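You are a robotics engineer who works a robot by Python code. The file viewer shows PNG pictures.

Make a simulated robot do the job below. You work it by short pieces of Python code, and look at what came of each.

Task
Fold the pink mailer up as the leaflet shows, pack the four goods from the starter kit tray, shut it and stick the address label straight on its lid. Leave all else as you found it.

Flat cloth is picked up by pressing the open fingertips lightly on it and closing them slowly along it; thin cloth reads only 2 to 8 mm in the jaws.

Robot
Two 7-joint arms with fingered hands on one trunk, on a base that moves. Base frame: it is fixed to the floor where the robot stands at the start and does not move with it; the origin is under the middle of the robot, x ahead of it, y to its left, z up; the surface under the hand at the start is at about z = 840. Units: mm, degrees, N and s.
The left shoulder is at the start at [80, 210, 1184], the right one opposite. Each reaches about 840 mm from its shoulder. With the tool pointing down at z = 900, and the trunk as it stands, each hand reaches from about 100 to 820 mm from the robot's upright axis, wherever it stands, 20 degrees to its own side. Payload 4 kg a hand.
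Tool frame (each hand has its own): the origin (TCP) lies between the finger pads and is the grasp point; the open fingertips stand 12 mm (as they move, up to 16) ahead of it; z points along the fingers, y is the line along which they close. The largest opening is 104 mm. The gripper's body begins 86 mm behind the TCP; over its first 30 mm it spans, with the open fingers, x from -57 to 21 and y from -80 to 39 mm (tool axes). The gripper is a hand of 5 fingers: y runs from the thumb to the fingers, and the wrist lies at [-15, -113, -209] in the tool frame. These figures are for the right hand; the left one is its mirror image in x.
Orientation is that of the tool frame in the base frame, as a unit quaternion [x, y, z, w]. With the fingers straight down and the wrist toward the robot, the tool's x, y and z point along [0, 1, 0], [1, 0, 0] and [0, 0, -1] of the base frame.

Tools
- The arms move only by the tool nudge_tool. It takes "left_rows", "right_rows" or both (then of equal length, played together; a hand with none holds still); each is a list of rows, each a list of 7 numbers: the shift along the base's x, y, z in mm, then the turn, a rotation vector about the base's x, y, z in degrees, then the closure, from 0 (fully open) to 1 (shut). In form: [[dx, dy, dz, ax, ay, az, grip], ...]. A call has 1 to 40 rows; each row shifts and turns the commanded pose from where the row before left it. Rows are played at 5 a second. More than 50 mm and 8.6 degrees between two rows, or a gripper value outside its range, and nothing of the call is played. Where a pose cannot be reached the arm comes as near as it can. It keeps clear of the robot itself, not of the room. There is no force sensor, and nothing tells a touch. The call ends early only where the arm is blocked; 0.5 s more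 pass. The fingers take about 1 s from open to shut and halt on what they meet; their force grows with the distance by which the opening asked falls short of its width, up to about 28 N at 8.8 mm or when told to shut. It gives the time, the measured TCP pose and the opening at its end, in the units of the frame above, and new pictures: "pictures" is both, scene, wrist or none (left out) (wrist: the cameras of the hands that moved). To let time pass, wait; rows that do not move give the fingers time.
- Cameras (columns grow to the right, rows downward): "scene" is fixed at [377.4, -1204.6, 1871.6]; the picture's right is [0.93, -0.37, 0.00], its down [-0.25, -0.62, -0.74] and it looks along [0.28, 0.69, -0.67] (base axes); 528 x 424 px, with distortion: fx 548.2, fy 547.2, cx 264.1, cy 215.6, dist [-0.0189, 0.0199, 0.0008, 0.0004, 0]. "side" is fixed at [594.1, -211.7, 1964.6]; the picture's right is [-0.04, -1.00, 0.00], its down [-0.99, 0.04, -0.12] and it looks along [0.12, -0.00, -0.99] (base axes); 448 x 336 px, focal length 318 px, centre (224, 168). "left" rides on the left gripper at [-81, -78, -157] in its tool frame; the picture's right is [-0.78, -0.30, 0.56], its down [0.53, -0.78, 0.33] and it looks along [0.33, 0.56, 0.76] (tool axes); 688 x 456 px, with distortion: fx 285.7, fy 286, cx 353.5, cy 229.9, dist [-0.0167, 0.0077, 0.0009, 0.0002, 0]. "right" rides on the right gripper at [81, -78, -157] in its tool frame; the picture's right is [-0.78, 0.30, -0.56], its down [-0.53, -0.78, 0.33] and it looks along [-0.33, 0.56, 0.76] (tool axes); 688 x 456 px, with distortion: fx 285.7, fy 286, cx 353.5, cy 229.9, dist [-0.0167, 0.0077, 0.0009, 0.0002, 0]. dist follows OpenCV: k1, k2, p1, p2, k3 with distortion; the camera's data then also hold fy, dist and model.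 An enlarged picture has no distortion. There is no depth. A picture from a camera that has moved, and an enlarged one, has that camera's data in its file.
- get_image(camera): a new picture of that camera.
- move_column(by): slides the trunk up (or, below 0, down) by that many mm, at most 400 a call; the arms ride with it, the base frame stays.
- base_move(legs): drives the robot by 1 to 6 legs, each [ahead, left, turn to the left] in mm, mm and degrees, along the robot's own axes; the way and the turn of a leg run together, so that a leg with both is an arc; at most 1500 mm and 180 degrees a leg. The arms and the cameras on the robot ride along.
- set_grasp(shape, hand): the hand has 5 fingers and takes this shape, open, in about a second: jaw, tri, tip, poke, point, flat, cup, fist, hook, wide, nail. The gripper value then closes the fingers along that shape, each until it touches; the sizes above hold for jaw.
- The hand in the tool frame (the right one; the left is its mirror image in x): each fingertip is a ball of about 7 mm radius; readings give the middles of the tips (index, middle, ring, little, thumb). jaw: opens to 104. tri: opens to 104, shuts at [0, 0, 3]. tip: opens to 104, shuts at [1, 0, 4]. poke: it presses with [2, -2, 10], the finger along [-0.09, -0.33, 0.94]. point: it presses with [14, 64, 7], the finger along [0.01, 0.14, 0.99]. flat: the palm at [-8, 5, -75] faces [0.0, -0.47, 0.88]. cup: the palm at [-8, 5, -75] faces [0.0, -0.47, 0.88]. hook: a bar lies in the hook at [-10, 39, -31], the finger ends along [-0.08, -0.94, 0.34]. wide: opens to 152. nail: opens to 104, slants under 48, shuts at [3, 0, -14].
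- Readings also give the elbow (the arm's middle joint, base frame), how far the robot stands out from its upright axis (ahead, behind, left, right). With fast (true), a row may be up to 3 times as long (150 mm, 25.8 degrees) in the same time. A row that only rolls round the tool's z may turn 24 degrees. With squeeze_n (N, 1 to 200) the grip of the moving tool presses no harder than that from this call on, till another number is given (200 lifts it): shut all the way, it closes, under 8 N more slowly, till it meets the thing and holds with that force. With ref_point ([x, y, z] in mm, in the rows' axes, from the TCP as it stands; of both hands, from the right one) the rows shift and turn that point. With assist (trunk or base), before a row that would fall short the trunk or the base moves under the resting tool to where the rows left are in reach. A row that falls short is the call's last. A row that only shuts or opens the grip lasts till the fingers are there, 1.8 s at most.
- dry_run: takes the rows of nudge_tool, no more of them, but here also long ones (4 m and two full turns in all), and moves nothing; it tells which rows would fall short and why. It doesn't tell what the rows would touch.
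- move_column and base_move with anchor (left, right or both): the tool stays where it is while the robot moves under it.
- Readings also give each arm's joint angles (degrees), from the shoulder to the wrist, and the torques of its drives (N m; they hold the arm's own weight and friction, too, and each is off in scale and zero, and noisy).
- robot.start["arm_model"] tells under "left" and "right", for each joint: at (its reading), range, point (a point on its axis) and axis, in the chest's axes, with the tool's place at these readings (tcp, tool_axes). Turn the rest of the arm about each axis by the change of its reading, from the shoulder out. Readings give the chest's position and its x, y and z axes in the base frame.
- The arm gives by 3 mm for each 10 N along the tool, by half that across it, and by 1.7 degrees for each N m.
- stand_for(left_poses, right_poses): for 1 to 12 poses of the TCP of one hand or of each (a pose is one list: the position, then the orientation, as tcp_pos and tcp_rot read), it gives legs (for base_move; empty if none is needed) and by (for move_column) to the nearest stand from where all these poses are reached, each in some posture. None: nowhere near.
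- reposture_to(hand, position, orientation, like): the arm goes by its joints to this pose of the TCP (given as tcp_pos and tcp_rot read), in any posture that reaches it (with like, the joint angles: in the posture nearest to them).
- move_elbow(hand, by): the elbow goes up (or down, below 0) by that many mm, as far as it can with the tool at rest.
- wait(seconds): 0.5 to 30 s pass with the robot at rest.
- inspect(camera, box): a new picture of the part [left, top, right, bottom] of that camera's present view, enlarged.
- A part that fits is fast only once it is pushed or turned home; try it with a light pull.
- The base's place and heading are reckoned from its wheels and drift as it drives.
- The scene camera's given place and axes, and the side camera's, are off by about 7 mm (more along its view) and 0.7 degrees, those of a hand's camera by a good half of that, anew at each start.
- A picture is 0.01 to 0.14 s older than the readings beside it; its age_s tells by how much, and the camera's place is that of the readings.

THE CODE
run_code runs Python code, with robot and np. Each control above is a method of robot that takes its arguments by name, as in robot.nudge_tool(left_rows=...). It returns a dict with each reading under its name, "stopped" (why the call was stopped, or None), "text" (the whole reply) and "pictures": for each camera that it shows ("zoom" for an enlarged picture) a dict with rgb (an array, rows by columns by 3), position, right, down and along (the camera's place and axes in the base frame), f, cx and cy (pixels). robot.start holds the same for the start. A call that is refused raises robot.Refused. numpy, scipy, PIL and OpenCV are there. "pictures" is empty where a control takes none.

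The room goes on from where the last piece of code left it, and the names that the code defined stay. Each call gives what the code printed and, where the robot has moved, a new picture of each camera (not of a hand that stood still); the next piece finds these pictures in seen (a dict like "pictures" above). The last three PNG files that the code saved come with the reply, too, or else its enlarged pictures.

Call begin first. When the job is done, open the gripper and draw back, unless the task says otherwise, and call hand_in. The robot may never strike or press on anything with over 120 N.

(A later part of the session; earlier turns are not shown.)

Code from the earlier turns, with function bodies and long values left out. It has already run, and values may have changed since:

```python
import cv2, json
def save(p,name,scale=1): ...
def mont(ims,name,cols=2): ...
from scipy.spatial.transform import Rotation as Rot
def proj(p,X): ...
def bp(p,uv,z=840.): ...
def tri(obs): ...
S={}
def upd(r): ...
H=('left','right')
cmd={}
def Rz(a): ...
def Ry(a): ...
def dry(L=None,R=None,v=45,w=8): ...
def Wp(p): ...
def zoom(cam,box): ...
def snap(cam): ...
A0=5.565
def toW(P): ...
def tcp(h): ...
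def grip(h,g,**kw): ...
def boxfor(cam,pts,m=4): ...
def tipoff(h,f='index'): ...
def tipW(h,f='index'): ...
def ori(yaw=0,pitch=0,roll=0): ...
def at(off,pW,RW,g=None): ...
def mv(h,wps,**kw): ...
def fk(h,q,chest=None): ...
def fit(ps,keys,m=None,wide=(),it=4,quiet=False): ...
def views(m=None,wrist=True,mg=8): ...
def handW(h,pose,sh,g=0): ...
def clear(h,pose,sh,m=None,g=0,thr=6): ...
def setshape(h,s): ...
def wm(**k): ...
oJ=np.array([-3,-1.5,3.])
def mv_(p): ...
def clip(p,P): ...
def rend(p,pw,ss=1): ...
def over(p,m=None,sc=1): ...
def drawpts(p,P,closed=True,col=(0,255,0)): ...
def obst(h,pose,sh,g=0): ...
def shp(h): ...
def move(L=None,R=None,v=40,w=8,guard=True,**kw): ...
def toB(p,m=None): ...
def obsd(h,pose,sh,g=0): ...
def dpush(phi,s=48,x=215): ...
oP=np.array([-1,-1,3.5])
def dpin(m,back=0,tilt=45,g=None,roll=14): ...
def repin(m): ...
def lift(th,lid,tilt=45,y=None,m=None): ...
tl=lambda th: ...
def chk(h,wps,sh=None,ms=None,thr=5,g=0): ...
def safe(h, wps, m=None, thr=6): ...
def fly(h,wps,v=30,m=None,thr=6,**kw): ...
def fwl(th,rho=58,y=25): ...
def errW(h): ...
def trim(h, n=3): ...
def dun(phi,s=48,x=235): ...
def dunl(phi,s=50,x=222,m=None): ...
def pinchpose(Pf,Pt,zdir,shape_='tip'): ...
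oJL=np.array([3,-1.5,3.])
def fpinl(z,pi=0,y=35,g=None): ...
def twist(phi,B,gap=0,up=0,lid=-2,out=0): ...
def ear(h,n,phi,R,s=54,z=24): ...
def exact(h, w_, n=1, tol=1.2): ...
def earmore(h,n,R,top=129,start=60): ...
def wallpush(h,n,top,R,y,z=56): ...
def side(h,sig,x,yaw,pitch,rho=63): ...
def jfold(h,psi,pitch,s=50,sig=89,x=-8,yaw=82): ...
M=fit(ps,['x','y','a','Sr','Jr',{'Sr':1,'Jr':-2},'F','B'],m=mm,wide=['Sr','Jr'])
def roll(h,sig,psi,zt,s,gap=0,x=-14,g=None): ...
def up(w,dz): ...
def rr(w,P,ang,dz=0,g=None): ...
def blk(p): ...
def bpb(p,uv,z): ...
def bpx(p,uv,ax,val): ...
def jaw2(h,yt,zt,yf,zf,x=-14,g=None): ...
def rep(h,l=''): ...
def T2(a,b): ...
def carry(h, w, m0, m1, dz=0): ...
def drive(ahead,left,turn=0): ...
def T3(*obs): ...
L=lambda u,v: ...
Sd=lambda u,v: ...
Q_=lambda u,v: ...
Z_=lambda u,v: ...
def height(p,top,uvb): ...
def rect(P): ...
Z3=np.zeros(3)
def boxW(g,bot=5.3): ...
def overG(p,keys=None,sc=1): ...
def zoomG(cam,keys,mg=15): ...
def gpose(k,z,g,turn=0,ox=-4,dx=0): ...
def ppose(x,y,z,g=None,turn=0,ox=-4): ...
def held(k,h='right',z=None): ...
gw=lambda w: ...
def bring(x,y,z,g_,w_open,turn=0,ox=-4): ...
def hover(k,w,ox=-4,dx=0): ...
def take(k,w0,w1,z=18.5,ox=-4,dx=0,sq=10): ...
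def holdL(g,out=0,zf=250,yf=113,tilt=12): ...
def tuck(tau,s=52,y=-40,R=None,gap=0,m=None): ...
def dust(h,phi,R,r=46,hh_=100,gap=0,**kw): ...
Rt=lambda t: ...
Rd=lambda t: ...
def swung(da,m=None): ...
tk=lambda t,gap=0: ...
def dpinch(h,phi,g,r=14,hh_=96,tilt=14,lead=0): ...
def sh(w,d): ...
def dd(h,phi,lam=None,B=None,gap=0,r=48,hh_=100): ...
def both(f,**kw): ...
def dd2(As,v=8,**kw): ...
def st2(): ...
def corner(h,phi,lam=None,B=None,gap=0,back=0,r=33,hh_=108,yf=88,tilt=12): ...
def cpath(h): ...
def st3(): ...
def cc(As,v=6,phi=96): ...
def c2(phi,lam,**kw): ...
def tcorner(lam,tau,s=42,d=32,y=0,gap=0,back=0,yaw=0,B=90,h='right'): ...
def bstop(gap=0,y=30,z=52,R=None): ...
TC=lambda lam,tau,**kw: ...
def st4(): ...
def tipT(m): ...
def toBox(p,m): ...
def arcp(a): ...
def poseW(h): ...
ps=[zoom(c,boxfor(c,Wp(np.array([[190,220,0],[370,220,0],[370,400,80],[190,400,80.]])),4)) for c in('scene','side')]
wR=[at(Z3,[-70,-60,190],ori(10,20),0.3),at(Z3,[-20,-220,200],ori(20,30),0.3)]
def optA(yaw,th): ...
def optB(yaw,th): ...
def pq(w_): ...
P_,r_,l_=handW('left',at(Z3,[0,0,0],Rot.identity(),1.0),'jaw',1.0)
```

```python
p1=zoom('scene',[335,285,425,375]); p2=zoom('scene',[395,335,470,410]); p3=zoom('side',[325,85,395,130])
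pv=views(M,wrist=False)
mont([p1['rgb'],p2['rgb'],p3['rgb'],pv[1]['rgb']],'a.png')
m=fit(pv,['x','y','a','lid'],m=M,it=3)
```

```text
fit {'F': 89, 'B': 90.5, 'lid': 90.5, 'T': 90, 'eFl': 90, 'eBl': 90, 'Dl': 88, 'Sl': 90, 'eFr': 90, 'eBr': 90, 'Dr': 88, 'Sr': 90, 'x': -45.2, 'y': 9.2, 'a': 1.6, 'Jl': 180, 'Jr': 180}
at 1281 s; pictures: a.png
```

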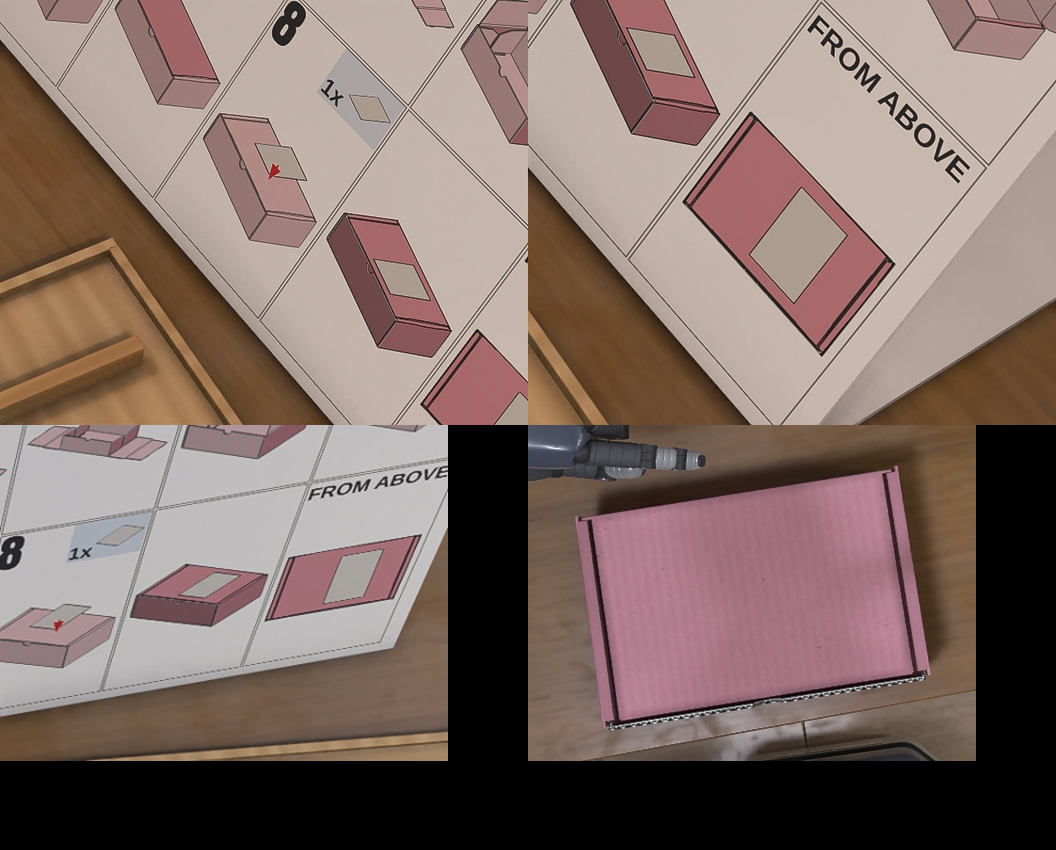

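```python
M.update(m)
from scipy.optimize import least_squares
RG=np.array(robot.start['arm_model']['left']['range'])
def ik(h,w_,q0,dc=(0,0,0),wq=0.02):
    tp=w_[0]-Rz(A0).apply(np.array(dc,float))
    def f(q):
        P,R,_,_=fk(h,q); return np.r_[P-tp,200*(R*w_[1].inv()).as_rotvec(),wq*(q-q0)]
    rg=np.array(robot.start['arm_model'][h]['range'])
    s=least_squares(f,np.clip(q0,rg[:,0]+1,rg[:,1]-1),bounds=(rg[:,0],rg[:,1])); P,R,pts,_=fk(h,s.x)
    return np.round(s.x).astype(int),round(np.linalg.norm(s.fun[:6]),1),np.round(toW(pts[3])+dc),np.round(toW(pts[5])+dc)
q0=np.array(S['left_joint angles'])
for nm,R_,P_,dcs in [('A pick',optA(24,28),[226,281,74],[(0,0,0),(0,0,-100)]),('A place',optA(1.6,15),[-95,-13,105],[(0,0,0),(-200,0,-100)]),('B pick',optB(24,0),[226,281,74],[(0,0,0),(0,0,-100)]),('B place',optB(1.6,12),[-95,-13,100],[(0,0,0),(-200,0,0),(-200,0,-100)])]:
    w_=at(Z3,P_,R_,0.7)
    for dc in dcs:
        for qs in ([20,50,-40,60,0,0,0],[20,50,-40,60,90,-40,-90],[20,50,-40,60,90,40,90],[20,50,-40,60,-90,40,-90]):
            print(nm,dc,ik('left',w_,np.array(qs,float),dc))
```

```text
A pick (0, 0, 0) (array([ -7,  28,   7,  51,  48,  32, -51]), np.float64(0.0), array([-296.,  202.,  112.]), array([  2., 198.,  72.]))
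A pick (0, 0, 0) (array([ 15,  31, -34,  51,  78,  42, -59]), np.float64(0.0), array([-287.,  264.,  119.]), array([  2., 198.,  72.]))
A pick (0, 0, 0) (array([ 17,  32, -40,  51,  81,  43, -60]), np.float64(0.0), array([-284.,  273.,  122.]), array([  2., 198.,  72.]))
A pick (0, 0, 0) (array([  26,   30,  -28,   49, -164,  -24, -172]), np.float64(82.5), array([-303.,  285.,  116.]), array([ -8., 302.,  61.]))
A pick (0, 0, -100) (array([-36,  40,  60,  69,   3,  10, -38]), np.float64(0.0), array([-279.,   95.,   50.]), array([  2., 198.,  72.]))
A pick (0, 0, -100) (array([ 11,  30, -22,  69,  95,  33, -89]), np.float64(0.0), array([-288.,  251.,   17.]), array([  2., 198.,  72.]))
A pick (0, 0, -100) (array([ 35,  46, -74,  69, 121,  54, -79]), np.float64(0.0), array([-254.,  355.,   75.]), array([  2., 198.,  72.]))
A pick (0, 0, -100) (array([  12,   95, -147,   68, -164,   78,  -39]), np.float64(30.4), array([-131.,  293.,  329.]), array([ 16., 166.,  99.]))
A place (0, 0, 0) (array([ 32, -33, -58,  85,  10,  54, -40]), np.float64(0.0), array([-574.,  141.,  140.]), array([-327.,   -4.,   50.]))
A place (0, 0, 0) (array([ -3, -13, -51,  85,  48,  66, -64]), np.float64(0.0), array([-498.,  238.,   96.]), array([-327.,   -4.,   50.]))
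A place (0, 0, 0) (array([ 17, -22, -59,  85,  33,  59, -55]), np.float64(0.0), array([-540.,  199.,  111.]), array([-327.,   -4.,   49.]))
A place (0, 0, 0) (array([ 107,   19, -144,   85, -164,  -46, -172]), np.float64(150.5), array([-463.,  323.,  107.]), array([-228.,  156.,   21.]))
A place (-200, 0, -100) (array([-19,  19, -24,  79,  73,  46, -77]), np.float64(0.0), array([-541.,  200.,   -4.]), array([-327.,   -4.,   49.]))
A place (-200, 0, -100) (array([ -8,  21, -41,  79,  80,  50, -79]), np.float64(0.0), array([-522.,  219.,    1.]), array([-327.,   -4.,   50.]))
A place (-200, 0, -100) (array([ -2,  24, -50,  79,  84,  54, -79]), np.float64(0.0), array([-509.,  231.,    6.]), array([-327.,   -4.,   49.]))
A place (-200, 0, -100) (array([  23,   19,  -48,   84, -164,  -15, -172]), np.float64(115.2), array([-547.,  266.,   -2.]), array([-281.,  135.,   50.]))
B pick (0, 0, 0) (array([ 28,  66, -95,  59,  15, -56, -95]), np.float64(0.0), array([-186.,  364.,  264.]), array([ 41., 182., 187.]))
B pick (0, 0, 0) (array([ 28,  63, -90,  59,  12, -57, -99]), np.float64(0.0), array([-193.,  362.,  249.]), array([ 41., 182., 188.]))
B pick (0, 0, 0) (array([ 12,  40, -32,  59, 162,  55,  50]), np.float64(0.0), array([-245.,  267.,  145.]), array([ 41., 182., 187.]))
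B pick (0, 0, 0) (array([  28,   66,  -96,   59, -164,   56,   85]), np.float64(0.1), array([-184.,  365.,  268.]), array([ 41., 182., 188.]))
B pick (0, 0, -100) (array([  31,   77,  -92,   69,   27,  -65, -101]), np.float64(0.0), array([-178.,  386.,  219.]), array([ 41., 182., 187.]))
B pick (0, 0, -100) (array([  31,   74,  -88,   69,   23,  -66, -104]), np.float64(0.0), array([-182.,  384.,  201.]), array([ 41., 182., 188.]))
B pick (0, 0, -100) (array([  7,  45, -21,  69, 164,  68,  38]), np.float64(0.0), array([-223.,  250.,   60.]), array([ 41., 182., 187.]))
B pick (0, 0, -100) (array([  30,   67,  -77,   69, -164,   68,   68]), np.float64(0.1), array([-191.,  372.,  164.]), array([ 41., 182., 188.]))
B place (0, 0, 0) (array([  62,  -25, -109,  109,  -51,  -82, -145]), np.float64(0.1), array([-492.,  119.,  111.]), array([-276.,  -33.,  254.]))
B place (0, 0, 0) (array([  -1,   68, -105,  109,   27, -101,  -66]), np.float64(0.0), array([-138.,  233.,  278.]), array([-276.,  -33.,  255.]))
B place (0, 0, 0) (array([-15,  17, -54, 109, 155, 103,  61]), np.float64(0.0), array([-339.,  214.,   96.]), array([-276.,  -33.,  255.]))
B place (0, 0, 0) (array([-107,  -19,   69,  125, -164,   76,   37]), np.float64(110.1), array([-406.,  325.,  105.]), array([-239.,  126.,  256.]))
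B place (-200, 0, 0) (array([  4,  72, -95,  77,  32, -75, -95]), np.float64(0.0), array([-336.,  259.,  293.]), array([-276.,  -33.,  255.]))
B place (-200, 0, 0) (array([  4,  70, -92,  77,  30, -76, -96]), np.float64(0.0), array([-339.,  260.,  283.]), array([-276.,  -33.,  255.]))
B place (-200, 0, 0) (array([-23,  36, -20,  77, 164,  81,  43]), np.float64(0.0), array([-469.,  162.,  131.]), array([-276.,  -33.,  255.]))
B place (-200, 0, 0) (array([   3,   57,  -75,   77, -164,   81,   71]), np.float64(0.0), array([-371.,  250.,  218.]), array([-276.,  -33.,  255.]))
B place (-200, 0, -100) (array([   5,   82,  -87,   82,   42,  -84, -100]), np.float64(0.0), array([-324.,  264.,  244.]), array([-276.,  -33.,  255.]))
B place (-200, 0, -100) (array([  5,  83, -88,  82,  42, -83, -99]), np.float64(0.0), array([-324.,  264.,  246.]), array([-276.,  -33.,  255.]))
B place (-200, 0, -100) (array([-27,  46, -14,  82, 164,  94,  35]), np.float64(0.0), array([-438.,  131.,   62.]), array([-276.,  -33.,  255.]))
B place (-200, 0, -100) (array([  -2,   61,  -59,   82, -164,   94,   61]), np.float64(0.0), array([-361.,  228.,  131.]), array([-276.,  -33.,  255.]))
at 1281 s; pictures: none, as the robot has not moved
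```

```python
print(np.round(toW(np.array(S['left_elbow']))))
fly('left',[sh(cmd['left'],[10,40,100])],v=45)
setshape('left','jaw'); grip('left',0.6)
hd=np.array([np.cos(np.radians(24)),np.sin(np.radians(24)),0])
wpre=at(Z3,np.array([226,281,74])-110*hd+[0,0,110],optB(24,0),0.6)
qa=np.array(S['left_joint angles']); qb=ik('left',wpre,np.array([28,66,-95,59,15,-56,-95.]))[0].astype(float); print(qa,qb)
path=[]
for s_ in np.linspace(0,1,7)[1:-1]:
    P,R,pts,_=fk('left',qa+(qb-qa)*s_); path.append((P,R,0.6)); print(np.round(toW(P)),np.round(toW(pts[3])))
path.append(wpre)
chk('left',path); print(dry(L=path))
```

```text
[-191.  326.  216.]
left err [-0.3 -2.3  1.7] [-0.  -0.1 -0.1] w 96.0 J [ 25  68 -40  45 104 -99 -79] elz 1100
[ 25.3  67.9 -39.6  45.1 103.8 -98.8 -78.8] [ 36.  73. -93.  94.  20. -84. -93.]
[ 77. 154. 166.] [-181.  359.  266.]
[ 85. 191. 135.] [-184.  369.  272.]
[ 98. 228. 126.] [-187.  379.  279.]
[113. 253. 136.] [-191.  388.  286.]
[123. 258. 158.] [-194.  397.  293.]
0  |  
1  |  
2  |  
3  |  
4  |  
5  |  
every row is in reach
left fingertips at the last pose, as now bent (base frame): [[745.0, 120.0, 999.0], [753.0, 105.0, 998.0], [757.0, 89.0, 998.0], [754.0, 70.0, 996.0], [747.0, 114.0, 1054.0]]
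at 1286 s; pictures: scene, left, side
```

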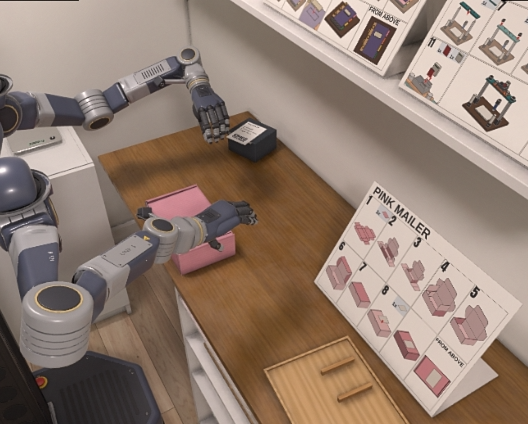

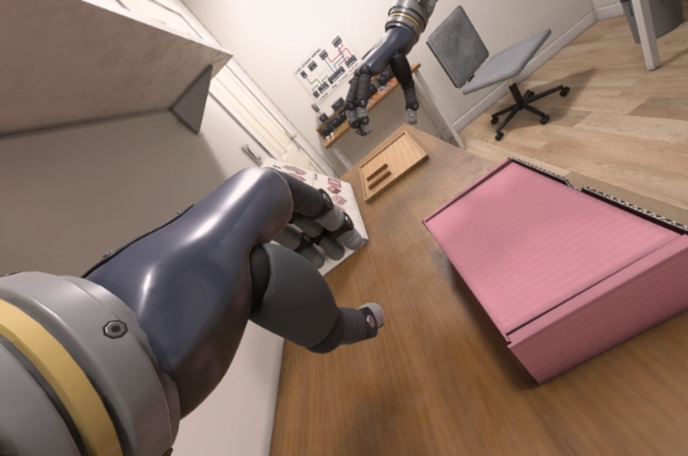

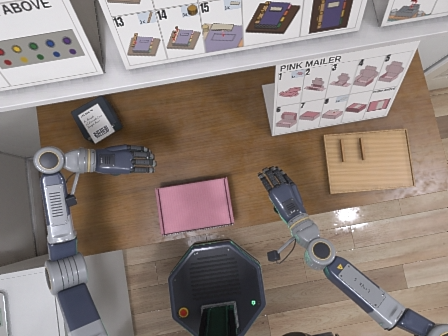

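```python
path=[up(w_,30) for w_ in path[:-1]]+[wpre]
fly('left',path,v=40,w=7)
print(np.round(toW(np.array(S['left_elbow']))))
w2=at(Z3,np.array([226,281,74])-80*hd+[0,0,40],optB(24,0),0.6)
fly('left',[w2],v=30); print(trim('left'))
pL=snap('left'); save(pL,'a.png',1.5)
```

```text
left err [ 0.5 -2.3 -0.8] [ 0.1 -0.1 -0.4] w 40.8 J [ 35  79 -98  95  24 -82 -87] elz 1170
[-190.  409.  328.]
left err [-0.4 -3.7 -1.4] [ 0.1 -0.1 -0.2] w 40.8 J [  34   72 -103   84   17  -72  -85] elz 1138
[ 0.  -3.4 -1.2]
at 1293 s; pictures: scene, left, side, a.png
```

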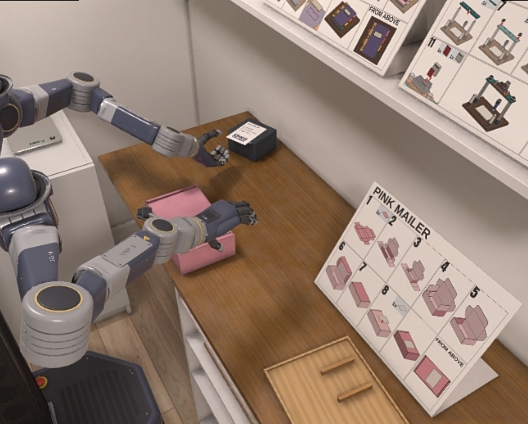

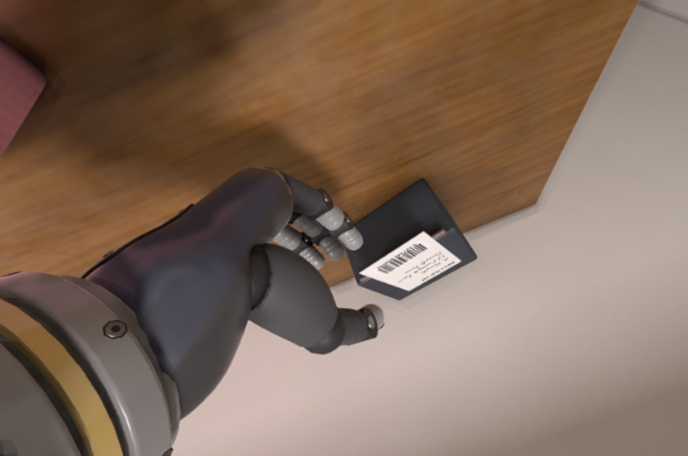

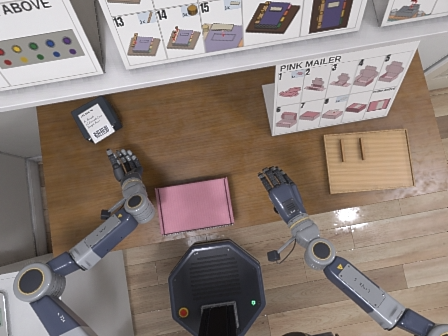

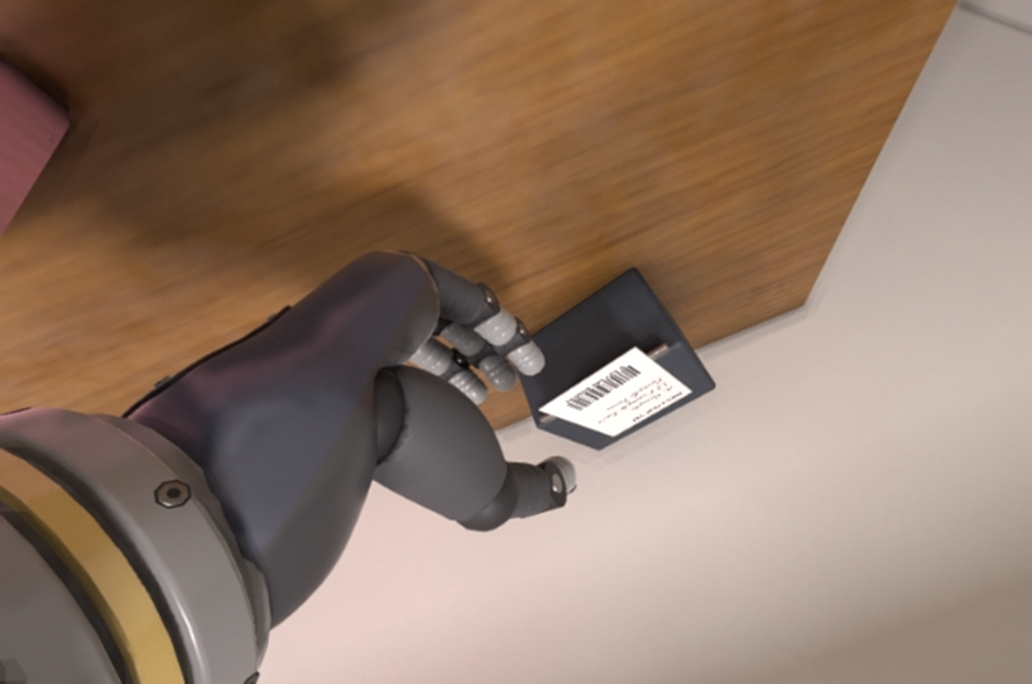

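```python
LAB0=np.array([[202,313,74],[235,243,74],[338,289,74],[308,358,74.]])
def quad(p,guessB,rng=10,n=24,mask=None):
    # refine a bright quadrilateral: per-edge strongest outward darkening, robust line fit
    im=p['rgb'].astype(np.float32); g=cv2.GaussianBlur(im[...,1],(0,0),0.8)
    uv=proj(p,guessB)-0.5; c=uv.mean(0); lines=[]
    for i in range(4):
        a,b=uv[i],uv[(i+1)%4]; t=(b-a)/np.linalg.norm(b-a); nn=np.array([t[1],-t[0]])
        if nn@(a-c)<0: nn=-nn
        pts=[]
        for s_ in np.linspace(0.08,0.92,n):
            q=a+(b-a)*s_; d=np.arange(-rng,rng+0.01,0.25); X=(q[None]+d[:,None]*nn).astype(np.float32)
            v=cv2.remap(g,X[None,:,0],X[None,:,1],cv2.INTER_LINEAR)[0]; dv=v[:-4]-v[4:]
            cand=np.where(dv>0.5*dv.max())[0]; k=cand[-1]
            while k>0 and dv[k-1]>dv[k]: k-=1
            if dv[k]>8: pts.append(q+(d[k]+0.5)*nn)
        pts=np.array(pts); best=None
        for j in range(len(pts)):
            for k in range(j+3,len(pts)):
                tt=pts[k]-pts[j]; tt/=np.linalg.norm(tt); r=abs((pts-pts[j])@[tt[1],-tt[0]]); inl=r<0.7
                if best is None or inl.sum()>best.sum(): best=inl
        l=cv2.fitLine(pts[best].astype(np.float32),cv2.DIST_L2,0,0.01,0.01).ravel(); lines.append((l[2:],l[:2],best.sum()))
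    C=[]
    for i in range(4):
        (p1,d1,_),(p2,d2,_)=lines[i-1],lines[i]; s_=np.linalg.solve(np.c_[d1,-d2],p2-p1); C.append(p1+s_[0]*d1+0.5)
    return np.array(C),[l[2] for l in lines]
def drawq(p,C):
    im=p['rgb'].copy(); cv2.polylines(im,[np.round((C-0.5)*16).astype(np.int32)],True,(0,255,0),1,cv2.LINE_AA,4); return im
def labviews(gW,cams=('scene','side','left'),mg=8):
    return [zoom(c,boxfor(c,Wp(gW),mg if c not in H else 2.5*mg)) for c in cams]
pz=labviews(LAB0)
mont([drawq(p,proj(p,Wp(LAB0))) for p in pz],'a.png')
```

```text
at 1293 s; pictures: a.png
```

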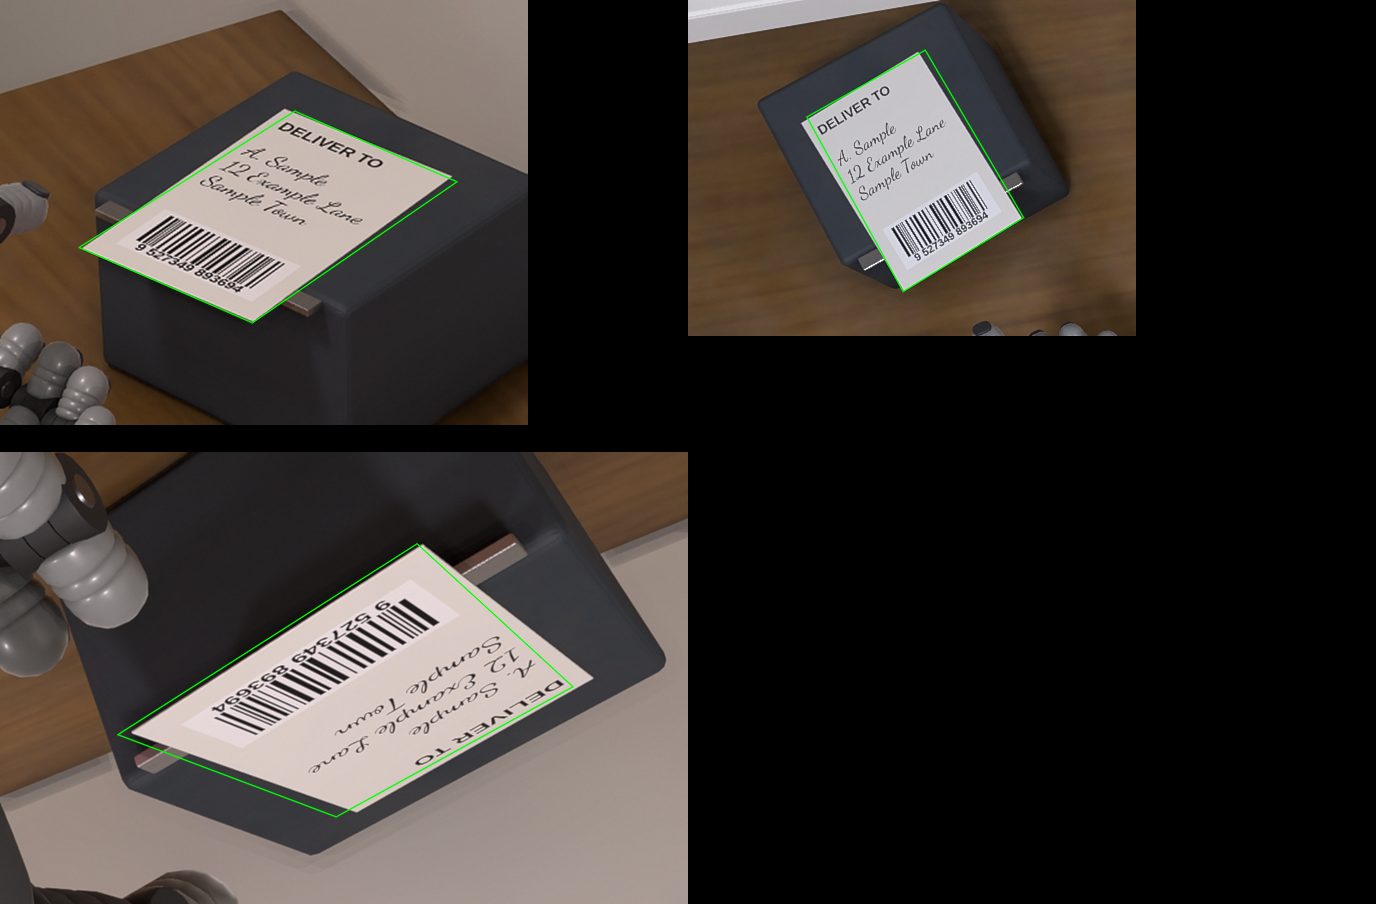

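```python
Q=[quad(p,Wp(LAB0),rng=22 if i==2 else 12) for i,p in enumerate(pz)]; print([q[1] for q in Q])
LAB=[]
for k in range(4):
    X,res=tri([(p,q[0][k]) for p,q in zip(pz,Q)]); LAB.append(toW(X)); print(np.round(toW(X),1),res,'left only z=74',np.round(toW(bp(pz[2],Q[2][0][k],Wp(np.array([0,0,74.]))[2])),1))
LAB=np.array(LAB); print(np.round(np.linalg.norm(LAB-np.roll(LAB,-1,0),axis=1),1))
u=(LAB[2]+LAB[3]-LAB[0]-LAB[1]); print('heading',np.degrees(np.arctan2(u[1],u[0])),'slope',np.degrees(np.arcsin(u[2]/np.linalg.norm(u))))
b1=tri([(pz[0],(97,213)),(pz[1],(864-688,270)),(pz[2],(515,543-452))]); b2=tri([(pz[0],(309,313)),(pz[1],(1022-688,183)),(pz[2],(137,765-452))])
print(np.round(toW(b1[0]),1),b1[1],np.round(toW(b2[0]),1),b2[1])
u=u/np.linalg.norm(u); nc=(LAB[0]+LAB[1])/2; print('overhang',(toW(b1[0])-nc)@u,(toW(b2[0])-nc)@u)
mont([drawq(p,q[0]) for p,q in zip(pz,Q)],'a.png')
print(S['left_fingertips'], [np.round(tipoff('left',f),1) for f in ('index','middle','ring','little','thumb')])
```

```text
[[np.int64(24), np.int64(24), np.int64(24), np.int64(24)], [np.int64(24), np.int64(24), np.int64(24), np.int64(23)], [np.int64(24), np.int64(24), np.int64(24), np.int64(23)]]
[202.5 313.2  73.7] [0.5 0.7 1. ] left only z=74 [203.  314.1  74. ]
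[235.5 244.8  73.7] [0.4 0.9 1.1] left only z=74 [236.3 245.7  74. ]
[338.2 293.8  74.1] [0.6 1.  1.4] left only z=74 [340.8 295.2  74. ]
[305.2 362.1  74.2] [0.7 0.8 1.3] left only z=74 [307.7 364.   74. ]
[ 76.  113.8  75.9 113.7]
heading 25.485270114702544 slope 0.223604218098305
[217.8 334.3  72.4] [1.1 0.6 1.4] [256.  243.   72.2] [0.7 0.8 1.1]
overhang 22.71777169095374 17.923961664630713
[[-6.0, 26.7, 4.3], [11.3, 28.1, 3.7], [26.9, 28.4, 0.1], [42.0, 29.9, -11.5], [-0.6, -29.4, 3.0]] [array([-6. , 26.7,  4.3]), array([11.3, 28.1,  3.7]), array([26.9, 28.4,  0.1]), array([ 42. ,  29.9, -11.5]), array([ -0.6, -29.4,   3. ])]
at 1293 s; pictures: a.png
```

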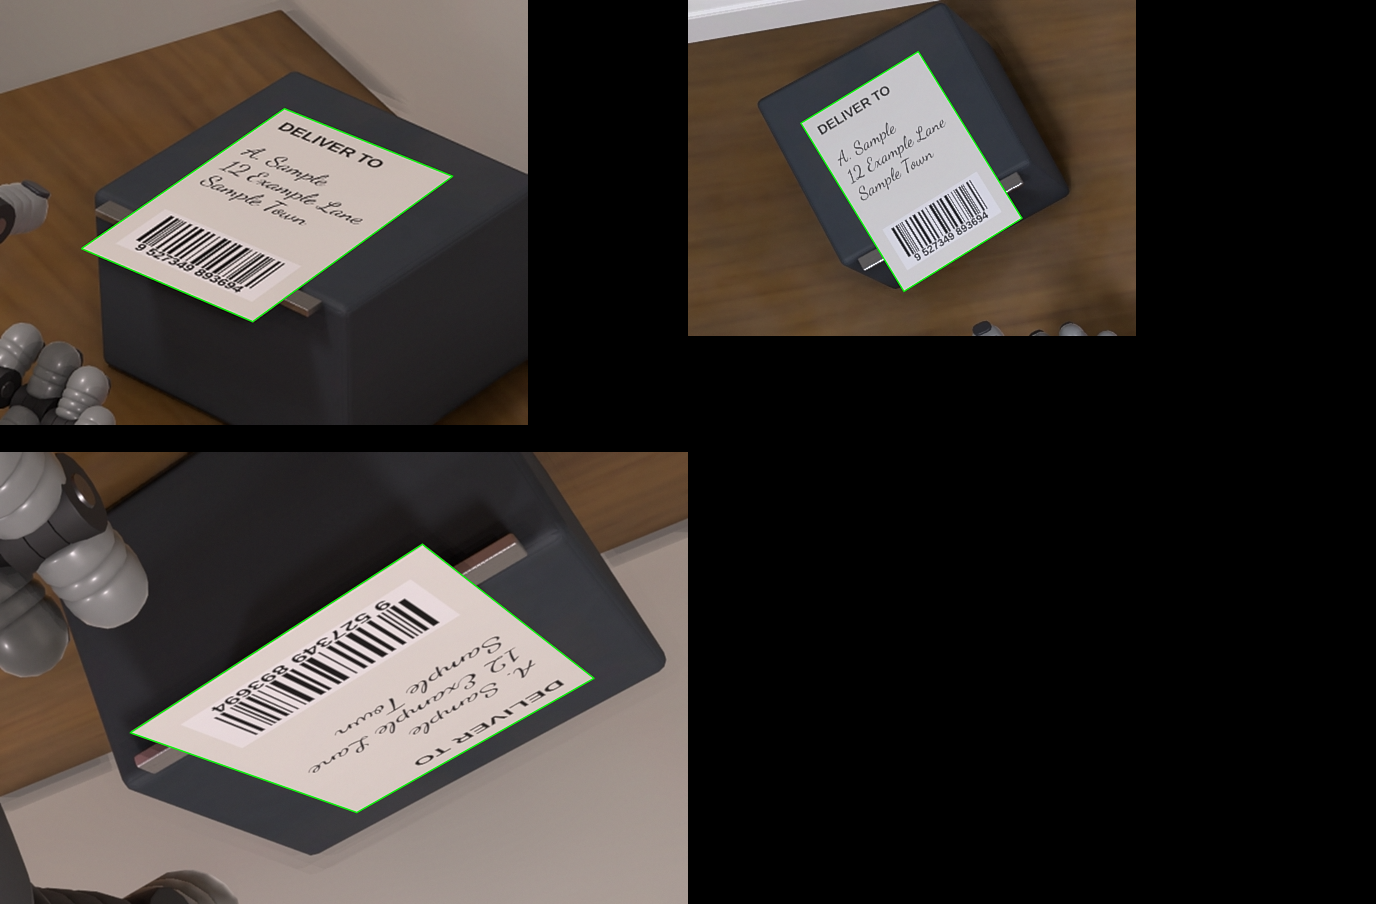

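```python
hd=np.array([np.cos(np.radians(25.5)),np.sin(np.radians(25.5)),0]); lf=np.array([-hd[1],hd[0],0])
oLab=np.array([0,-0.5,3.5]); RB=optB(25.5,0)
Ppin=np.array([nc[0],nc[1],73.3])+9*hd+3*lf
wa=at(oLab,Ppin-35*hd,RB,0.74); wb=at(oLab,Ppin,RB,0.74)
fly('left',[wa],v=25,guard=False); upd(robot.wait(seconds=0.5)); print(trim('left')); mv('left',[wa],guard=False); 
mv('left',[wb],v=12,guard=False); exact('left',wb,n=2,tol=0.8); upd(robot.wait(seconds=0.5))
def rel(p): d=np.array(p)-[nc[0],nc[1],73.3]; return np.round([d@hd,d@lf,d[2]],1)
print(errW('left'),[ (f,rel(tipW('left',f))) for f in ('index','middle','ring','little','thumb')])
pz=labviews(LAB,mg=12); mont([p['rgb'] for p in pz],'a.png')
```

```text
left err [0.  2.6 1.1] [0.2 0.1 0.2] w 28.9 J [  30   69 -103   69   16  -63  -86] elz 1123
[-0.   2.2  2.2]
left err [-0.3 -0.  -1.3] [0.2 0.1 0.2] w 28.2 J [  30   69 -103   69   16  -63  -86] elz 1122
left err [0.4 0.4 0. ] [-0.4 -0.1  0.2] w 28.2 J [  27   69 -101   60   19  -57  -89] elz 1122
[0.87621883 0.11885807 0.2       ] [('index', array([ 10.3,   8.7, -20.6])), ('middle', array([ 10.6,  -8.2, -21.5])), ('ring', array([  6.2, -23.8, -21. ])), ('little', array([ -6. , -39.2, -23.1])), ('thumb', array([ 9.8,  2.4, 21.6]))]
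at 1298 s; pictures: scene, left, side, a.png
```

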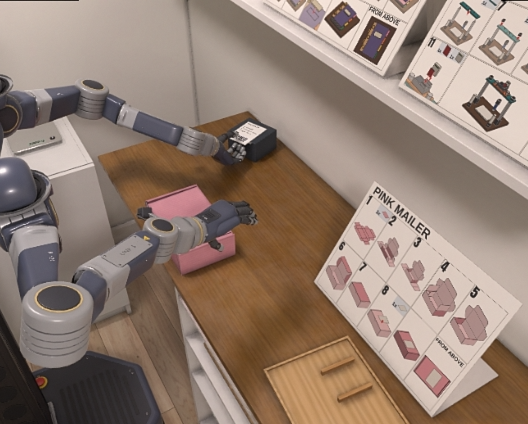

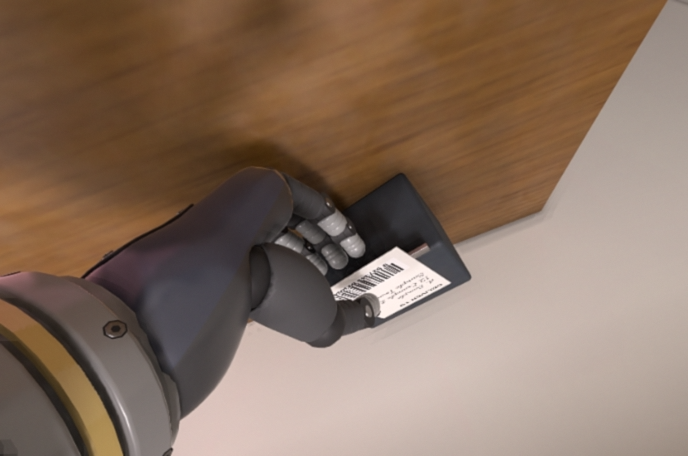

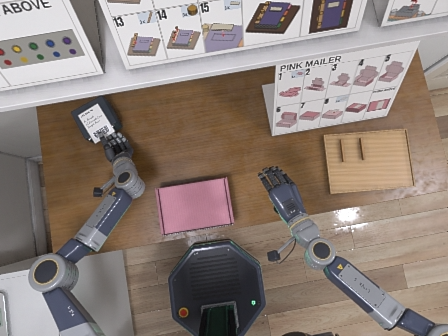

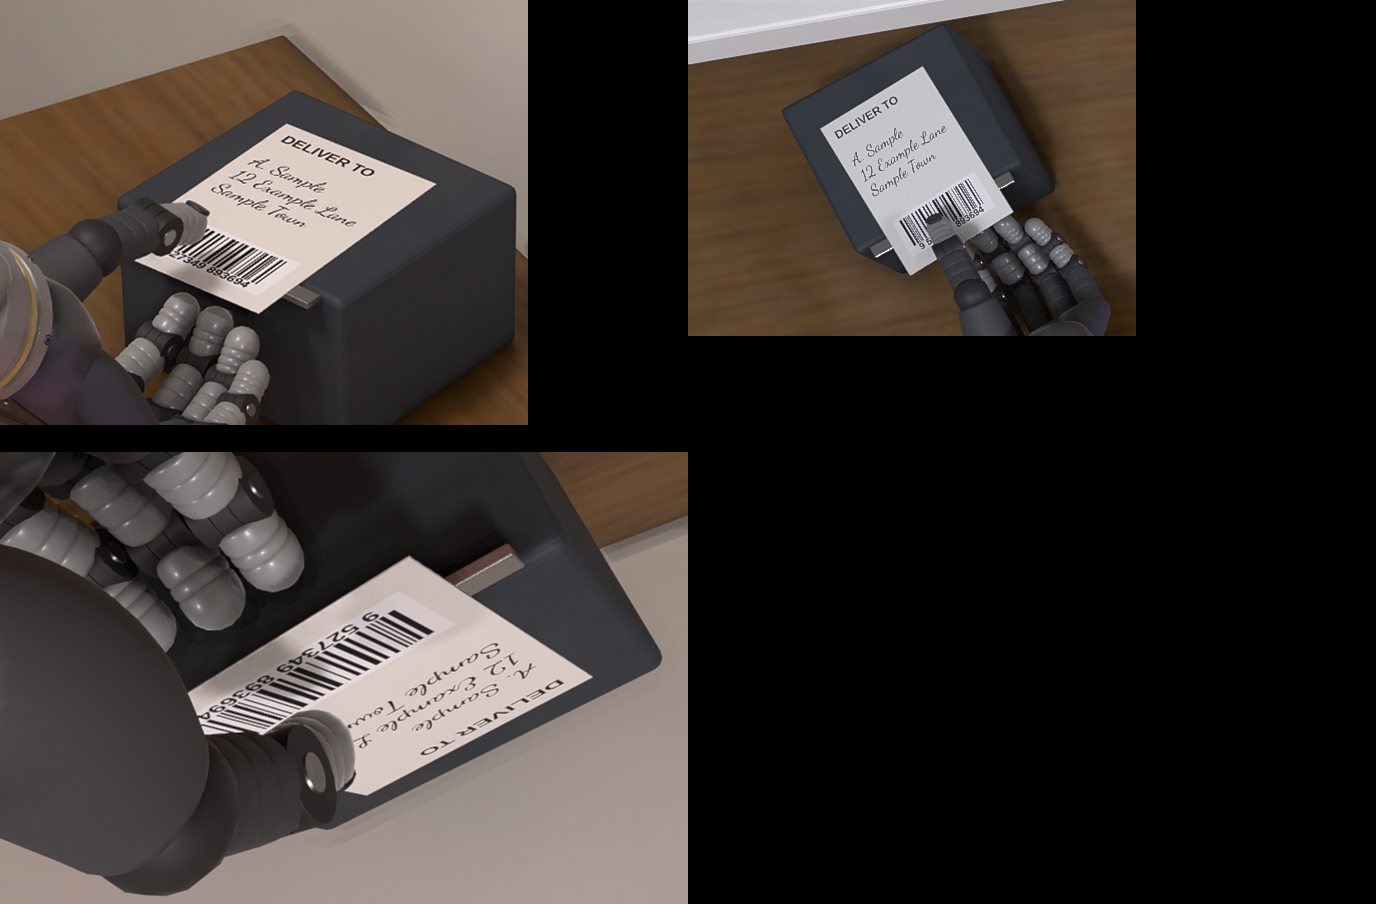

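```python
rows=[[0,0,0,0,0,0,float(g)] for g in np.linspace(0.78,1.0,8)]+[[0,0,0,0,0,0,1.0]]*3
upd(robot.nudge_tool(left_rows=rows,squeeze_n=10)); cmd['left'][2]=1.0; upd(robot.wait(seconds=0.6))
print(S['left_width'],errW('left'),[ (f,rel(tipW('left',f))) for f in ('index','middle','ring','little','thumb')])
pz=labviews(LAB,mg=12); mont([p['rgb'] for p in pz],'a.png')
```

```text
0.0 [ 1.47030216 -1.04177322  0.1       ] [('index', array([10.9,  6.9, -5.2])), ('middle', array([ 9.3, -9.3, -4.9])), ('ring', array([  6.7, -26.3,  -4.3])), ('little', array([ -5.1, -40.8,  -3.4])), ('thumb', array([8.1, 1.7, 5.8]))]
at 1302 s; pictures: scene, left, side, a.png
```

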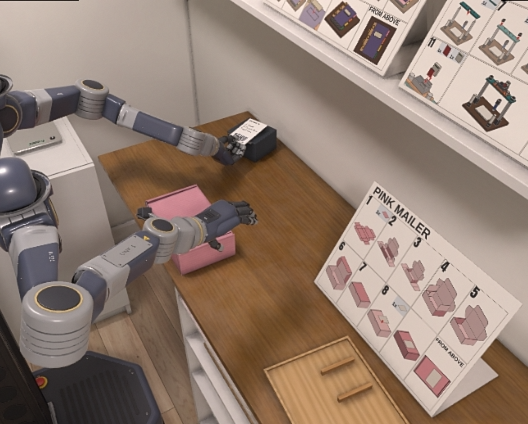

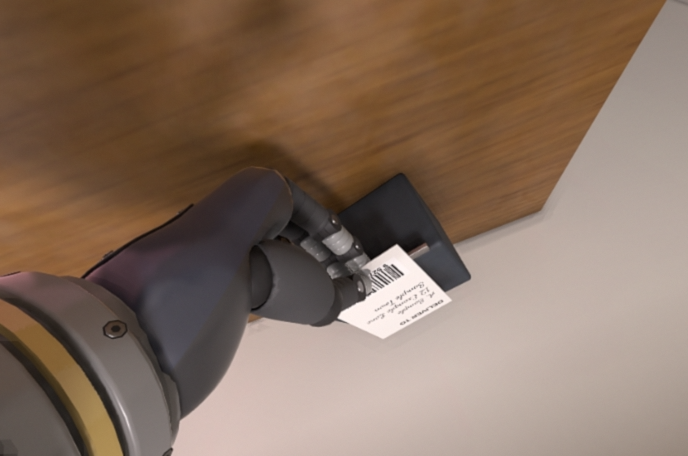

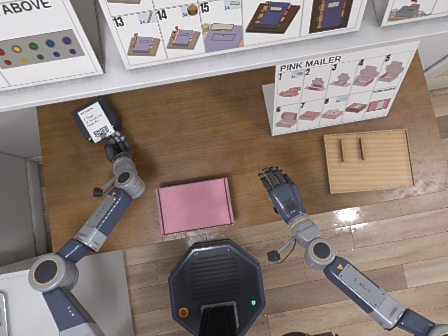

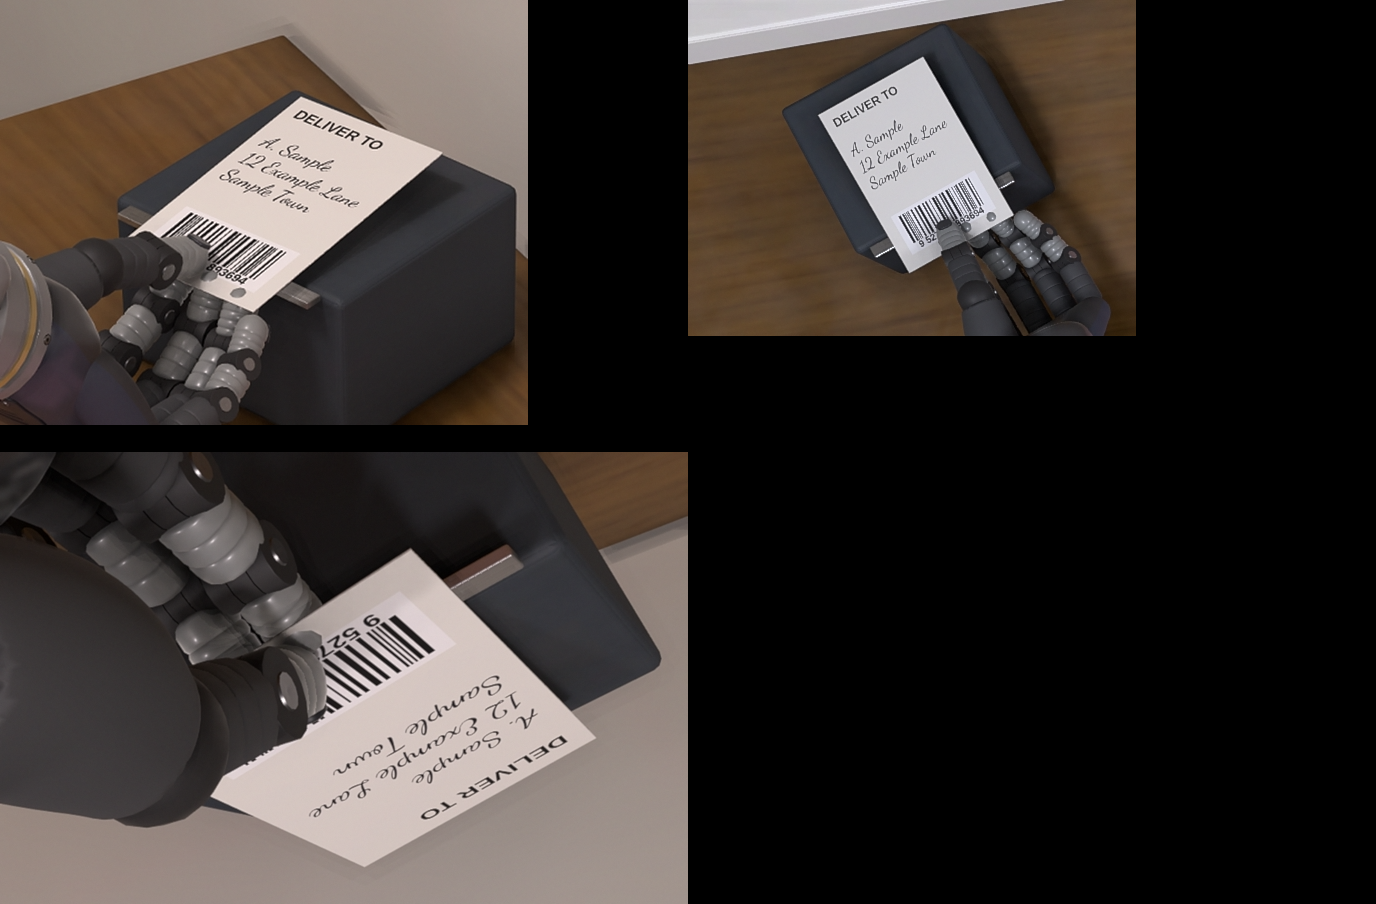

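```python
mv('left',[up(cmd['left'],12),(cmd['left'][0]+Rz(A0).apply(-40*hd+[0,0,50]),cmd['left'][1],1.0)],v=15,guard=False); upd(robot.wait(seconds=0.6))
LC=np.array([[0,38,0],[0,-38,0],[113.8,-38,0],[113.8,38,0.]])   # label frame: x along, y left; origin middle of near edge
def toolW(h):
    p,R=tcp(h); return toW(p),Rz(-A0)*R
def labW(LH,pose=None):
    p,R=toolW('left') if pose is None else (toW(pose[0]),Rz(-A0)*pose[1])
    return p+R.apply(LH[0]+LH[1].apply(LC))
R_ht=Rot.from_matrix(np.array([[0,0,1],[-1,0,0],[0,-1,0.]]).T)  # label axes in the tool frame
LH=[np.array([3.,1.0,-5.5]),R_ht*Ry(-10)]
g_=labW(LH); print(np.round(g_,1))
pz=labviews(g_,mg=10); mont([drawq(p,proj(p,Wp(g_))) for p in pz],'a.png')
```

```text
left err [-0.6 -1.5 -0.8] [-0.3 -0.1  0.1] w 0.0 J [  32   74 -101   76   21  -68  -88] elz 1146
[[167.6 297.8 120.4]
 [200.3 229.2 120.7]
 [301.5 277.5 140.3]
 [268.8 346.1 140. ]]
at 1304 s; pictures: scene, left, side, a.png
```

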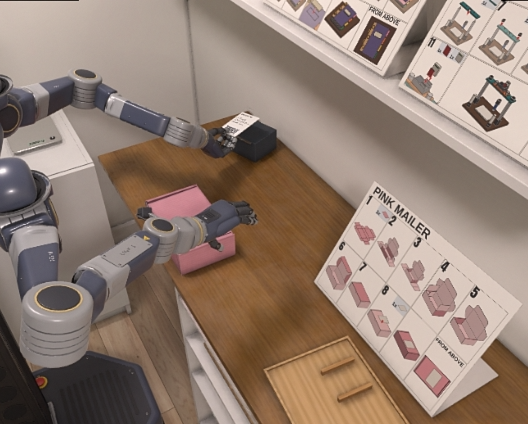

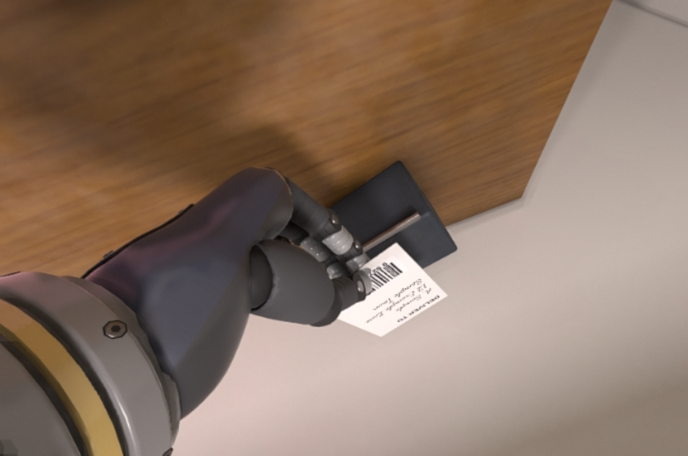

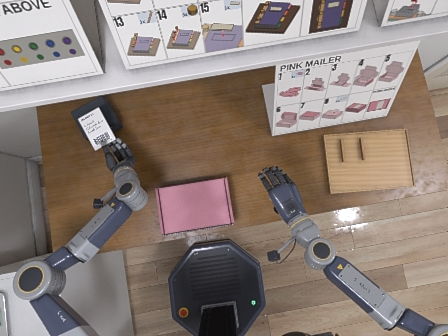

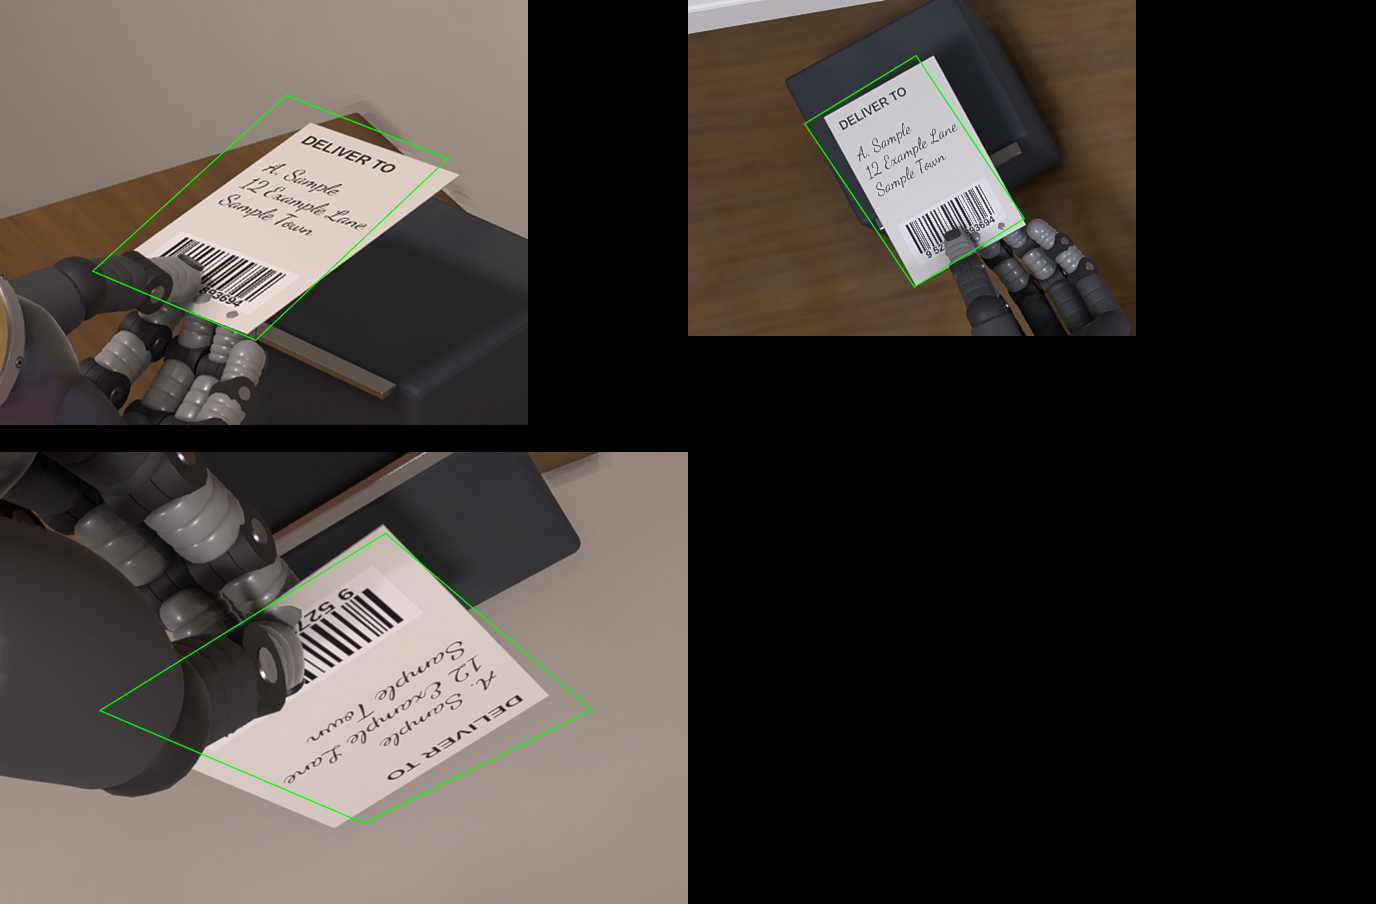

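```python
def LHof(x,L0): return [L0[0]+x[:3],L0[1]*Rot.from_rotvec(np.radians(x[3:]))]
def fitpts(obs,L0):
    f=lambda x: np.concatenate([ (proj(p,Wp(labW(LHof(x,L0))))[k]-uv)*np.linalg.norm(Wp(labW(L0))[k]-p['position'])/p['f'] for p,k,uv in obs])
    s=least_squares(f,np.zeros(6)); return LHof(s.x,L0),np.round(s.fun,1)
def showLH(L): print('LH pos',np.round(L[0],1),'yaw/pitch/roll',np.round((R_ht.inv()*L[1]).as_euler('ZYX',degrees=True),1))
obs=[(pz[0],3,(310,123)),(pz[0],2,(459,175)),(pz[0],1,(248,334)),(pz[1],0,(228,286)),(pz[1],1,(335,222)),(pz[1],2,(246,56)),(pz[1],3,(136,117)),(pz[2],0,(382,73)),(pz[2],3,(549,244)),(pz[2],2,(334,376))]
LH,res=fitpts(obs,LH); showLH(LH); print(res)
def edgepts(p,CB,rng,n=16):
    g=cv2.GaussianBlur(p['rgb'][...,1].astype(np.float32),(0,0),0.8); uv=proj(p,CB)-0.5; c=uv.mean(0); out=[]
    for i in range(4):
        a,b=uv[i],uv[(i+1)%4]; t=(b-a)/np.linalg.norm(b-a); nn=np.array([t[1],-t[0]]); nn=-nn if nn@(a-c)<0 else nn
        for s_ in np.linspace(0.05,0.95,n):
            q=a+(b-a)*s_; d=np.arange(-rng,rng+0.01,0.25); X=(q[None]+d[:,None]*nn).astype(np.float32)
            v=cv2.remap(g,X[None,:,0],X[None,:,1],cv2.INTER_LINEAR)[0]; dv=v[:-6]-v[6:]; k=dv.argmax()
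            if dv[k]>10 and v[k]>150 and 0<k<len(dv)-1: out.append((i,q+(d[k]+0.75)*nn+0.5))
    return out
def fitedges(ps,get,n=6,rngs=(8,4),wts=None):
    x=np.zeros(n)
    for rng in rngs:
        E=[edgepts(p,Wp(get(x)),rng) for p in ps]
        def f(x):
            CB=Wp(get(x)); r=[]
            for j,(p,e) in enumerate(zip(ps,E)):
                uv=proj(p,CB); sc=np.linalg.norm(CB.mean(0)-p['position'])/p['f']*(wts[j] if wts else 1)
                for i,q in e:
                    a,b=uv[i],uv[(i+1)%4]; t=(b-a)/np.linalg.norm(b-a); r.append(((q-a)[0]*t[1]-(q-a)[1]*t[0])*sc)
            return np.r_[r,0.02*x]
        s=least_squares(f,x,loss='soft_l1',f_scale=0.7); x=s.x
    return x,[len(e) for e in E],round(float(np.median(abs(s.fun))),2)
def fitLH(ps,L0,rngs=(8,4)):
    x,n,r=fitedges(ps,lambda x:labW(LHof(x,L0)),rngs=rngs); L=LHof(x,L0); showLH(L); print(n,r); return L
LH=fitLH(pz,LH)
mont([drawq(p,proj(p,Wp(labW(LH)))) for p in pz],'a.png')
print([np.round(tipoff('left',f),1) for f in ('index','middle','ring','little','thumb')])
```

```text
LH pos [ 3.2 -0.3 -7.1] yaw/pitch/roll [-4.2 -6.4 -6. ]
[-0.1 -0.   0.1 -0.1 -0.6 -0.2 -0.3 -0.7  1.5  1.  -0.7 -0.7 -0.5 -0.1
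 -0.1  0.3 -0.3 -0.6 -0.3 -0.1]
LH pos [ 3.1  0.4 -7.4] yaw/pitch/roll [-4.4 -6.9 -5.8]
[51, 56, 40] 0.17
[array([-5.5,  4.8,  4.5]), array([10.7,  4.5,  2.9]), array([27.9,  3.1, -0.1]), array([ 42.2,   3.1, -11.6]), array([-0.2, -6.2,  1.7])]
at 1304 s; pictures: a.png
```

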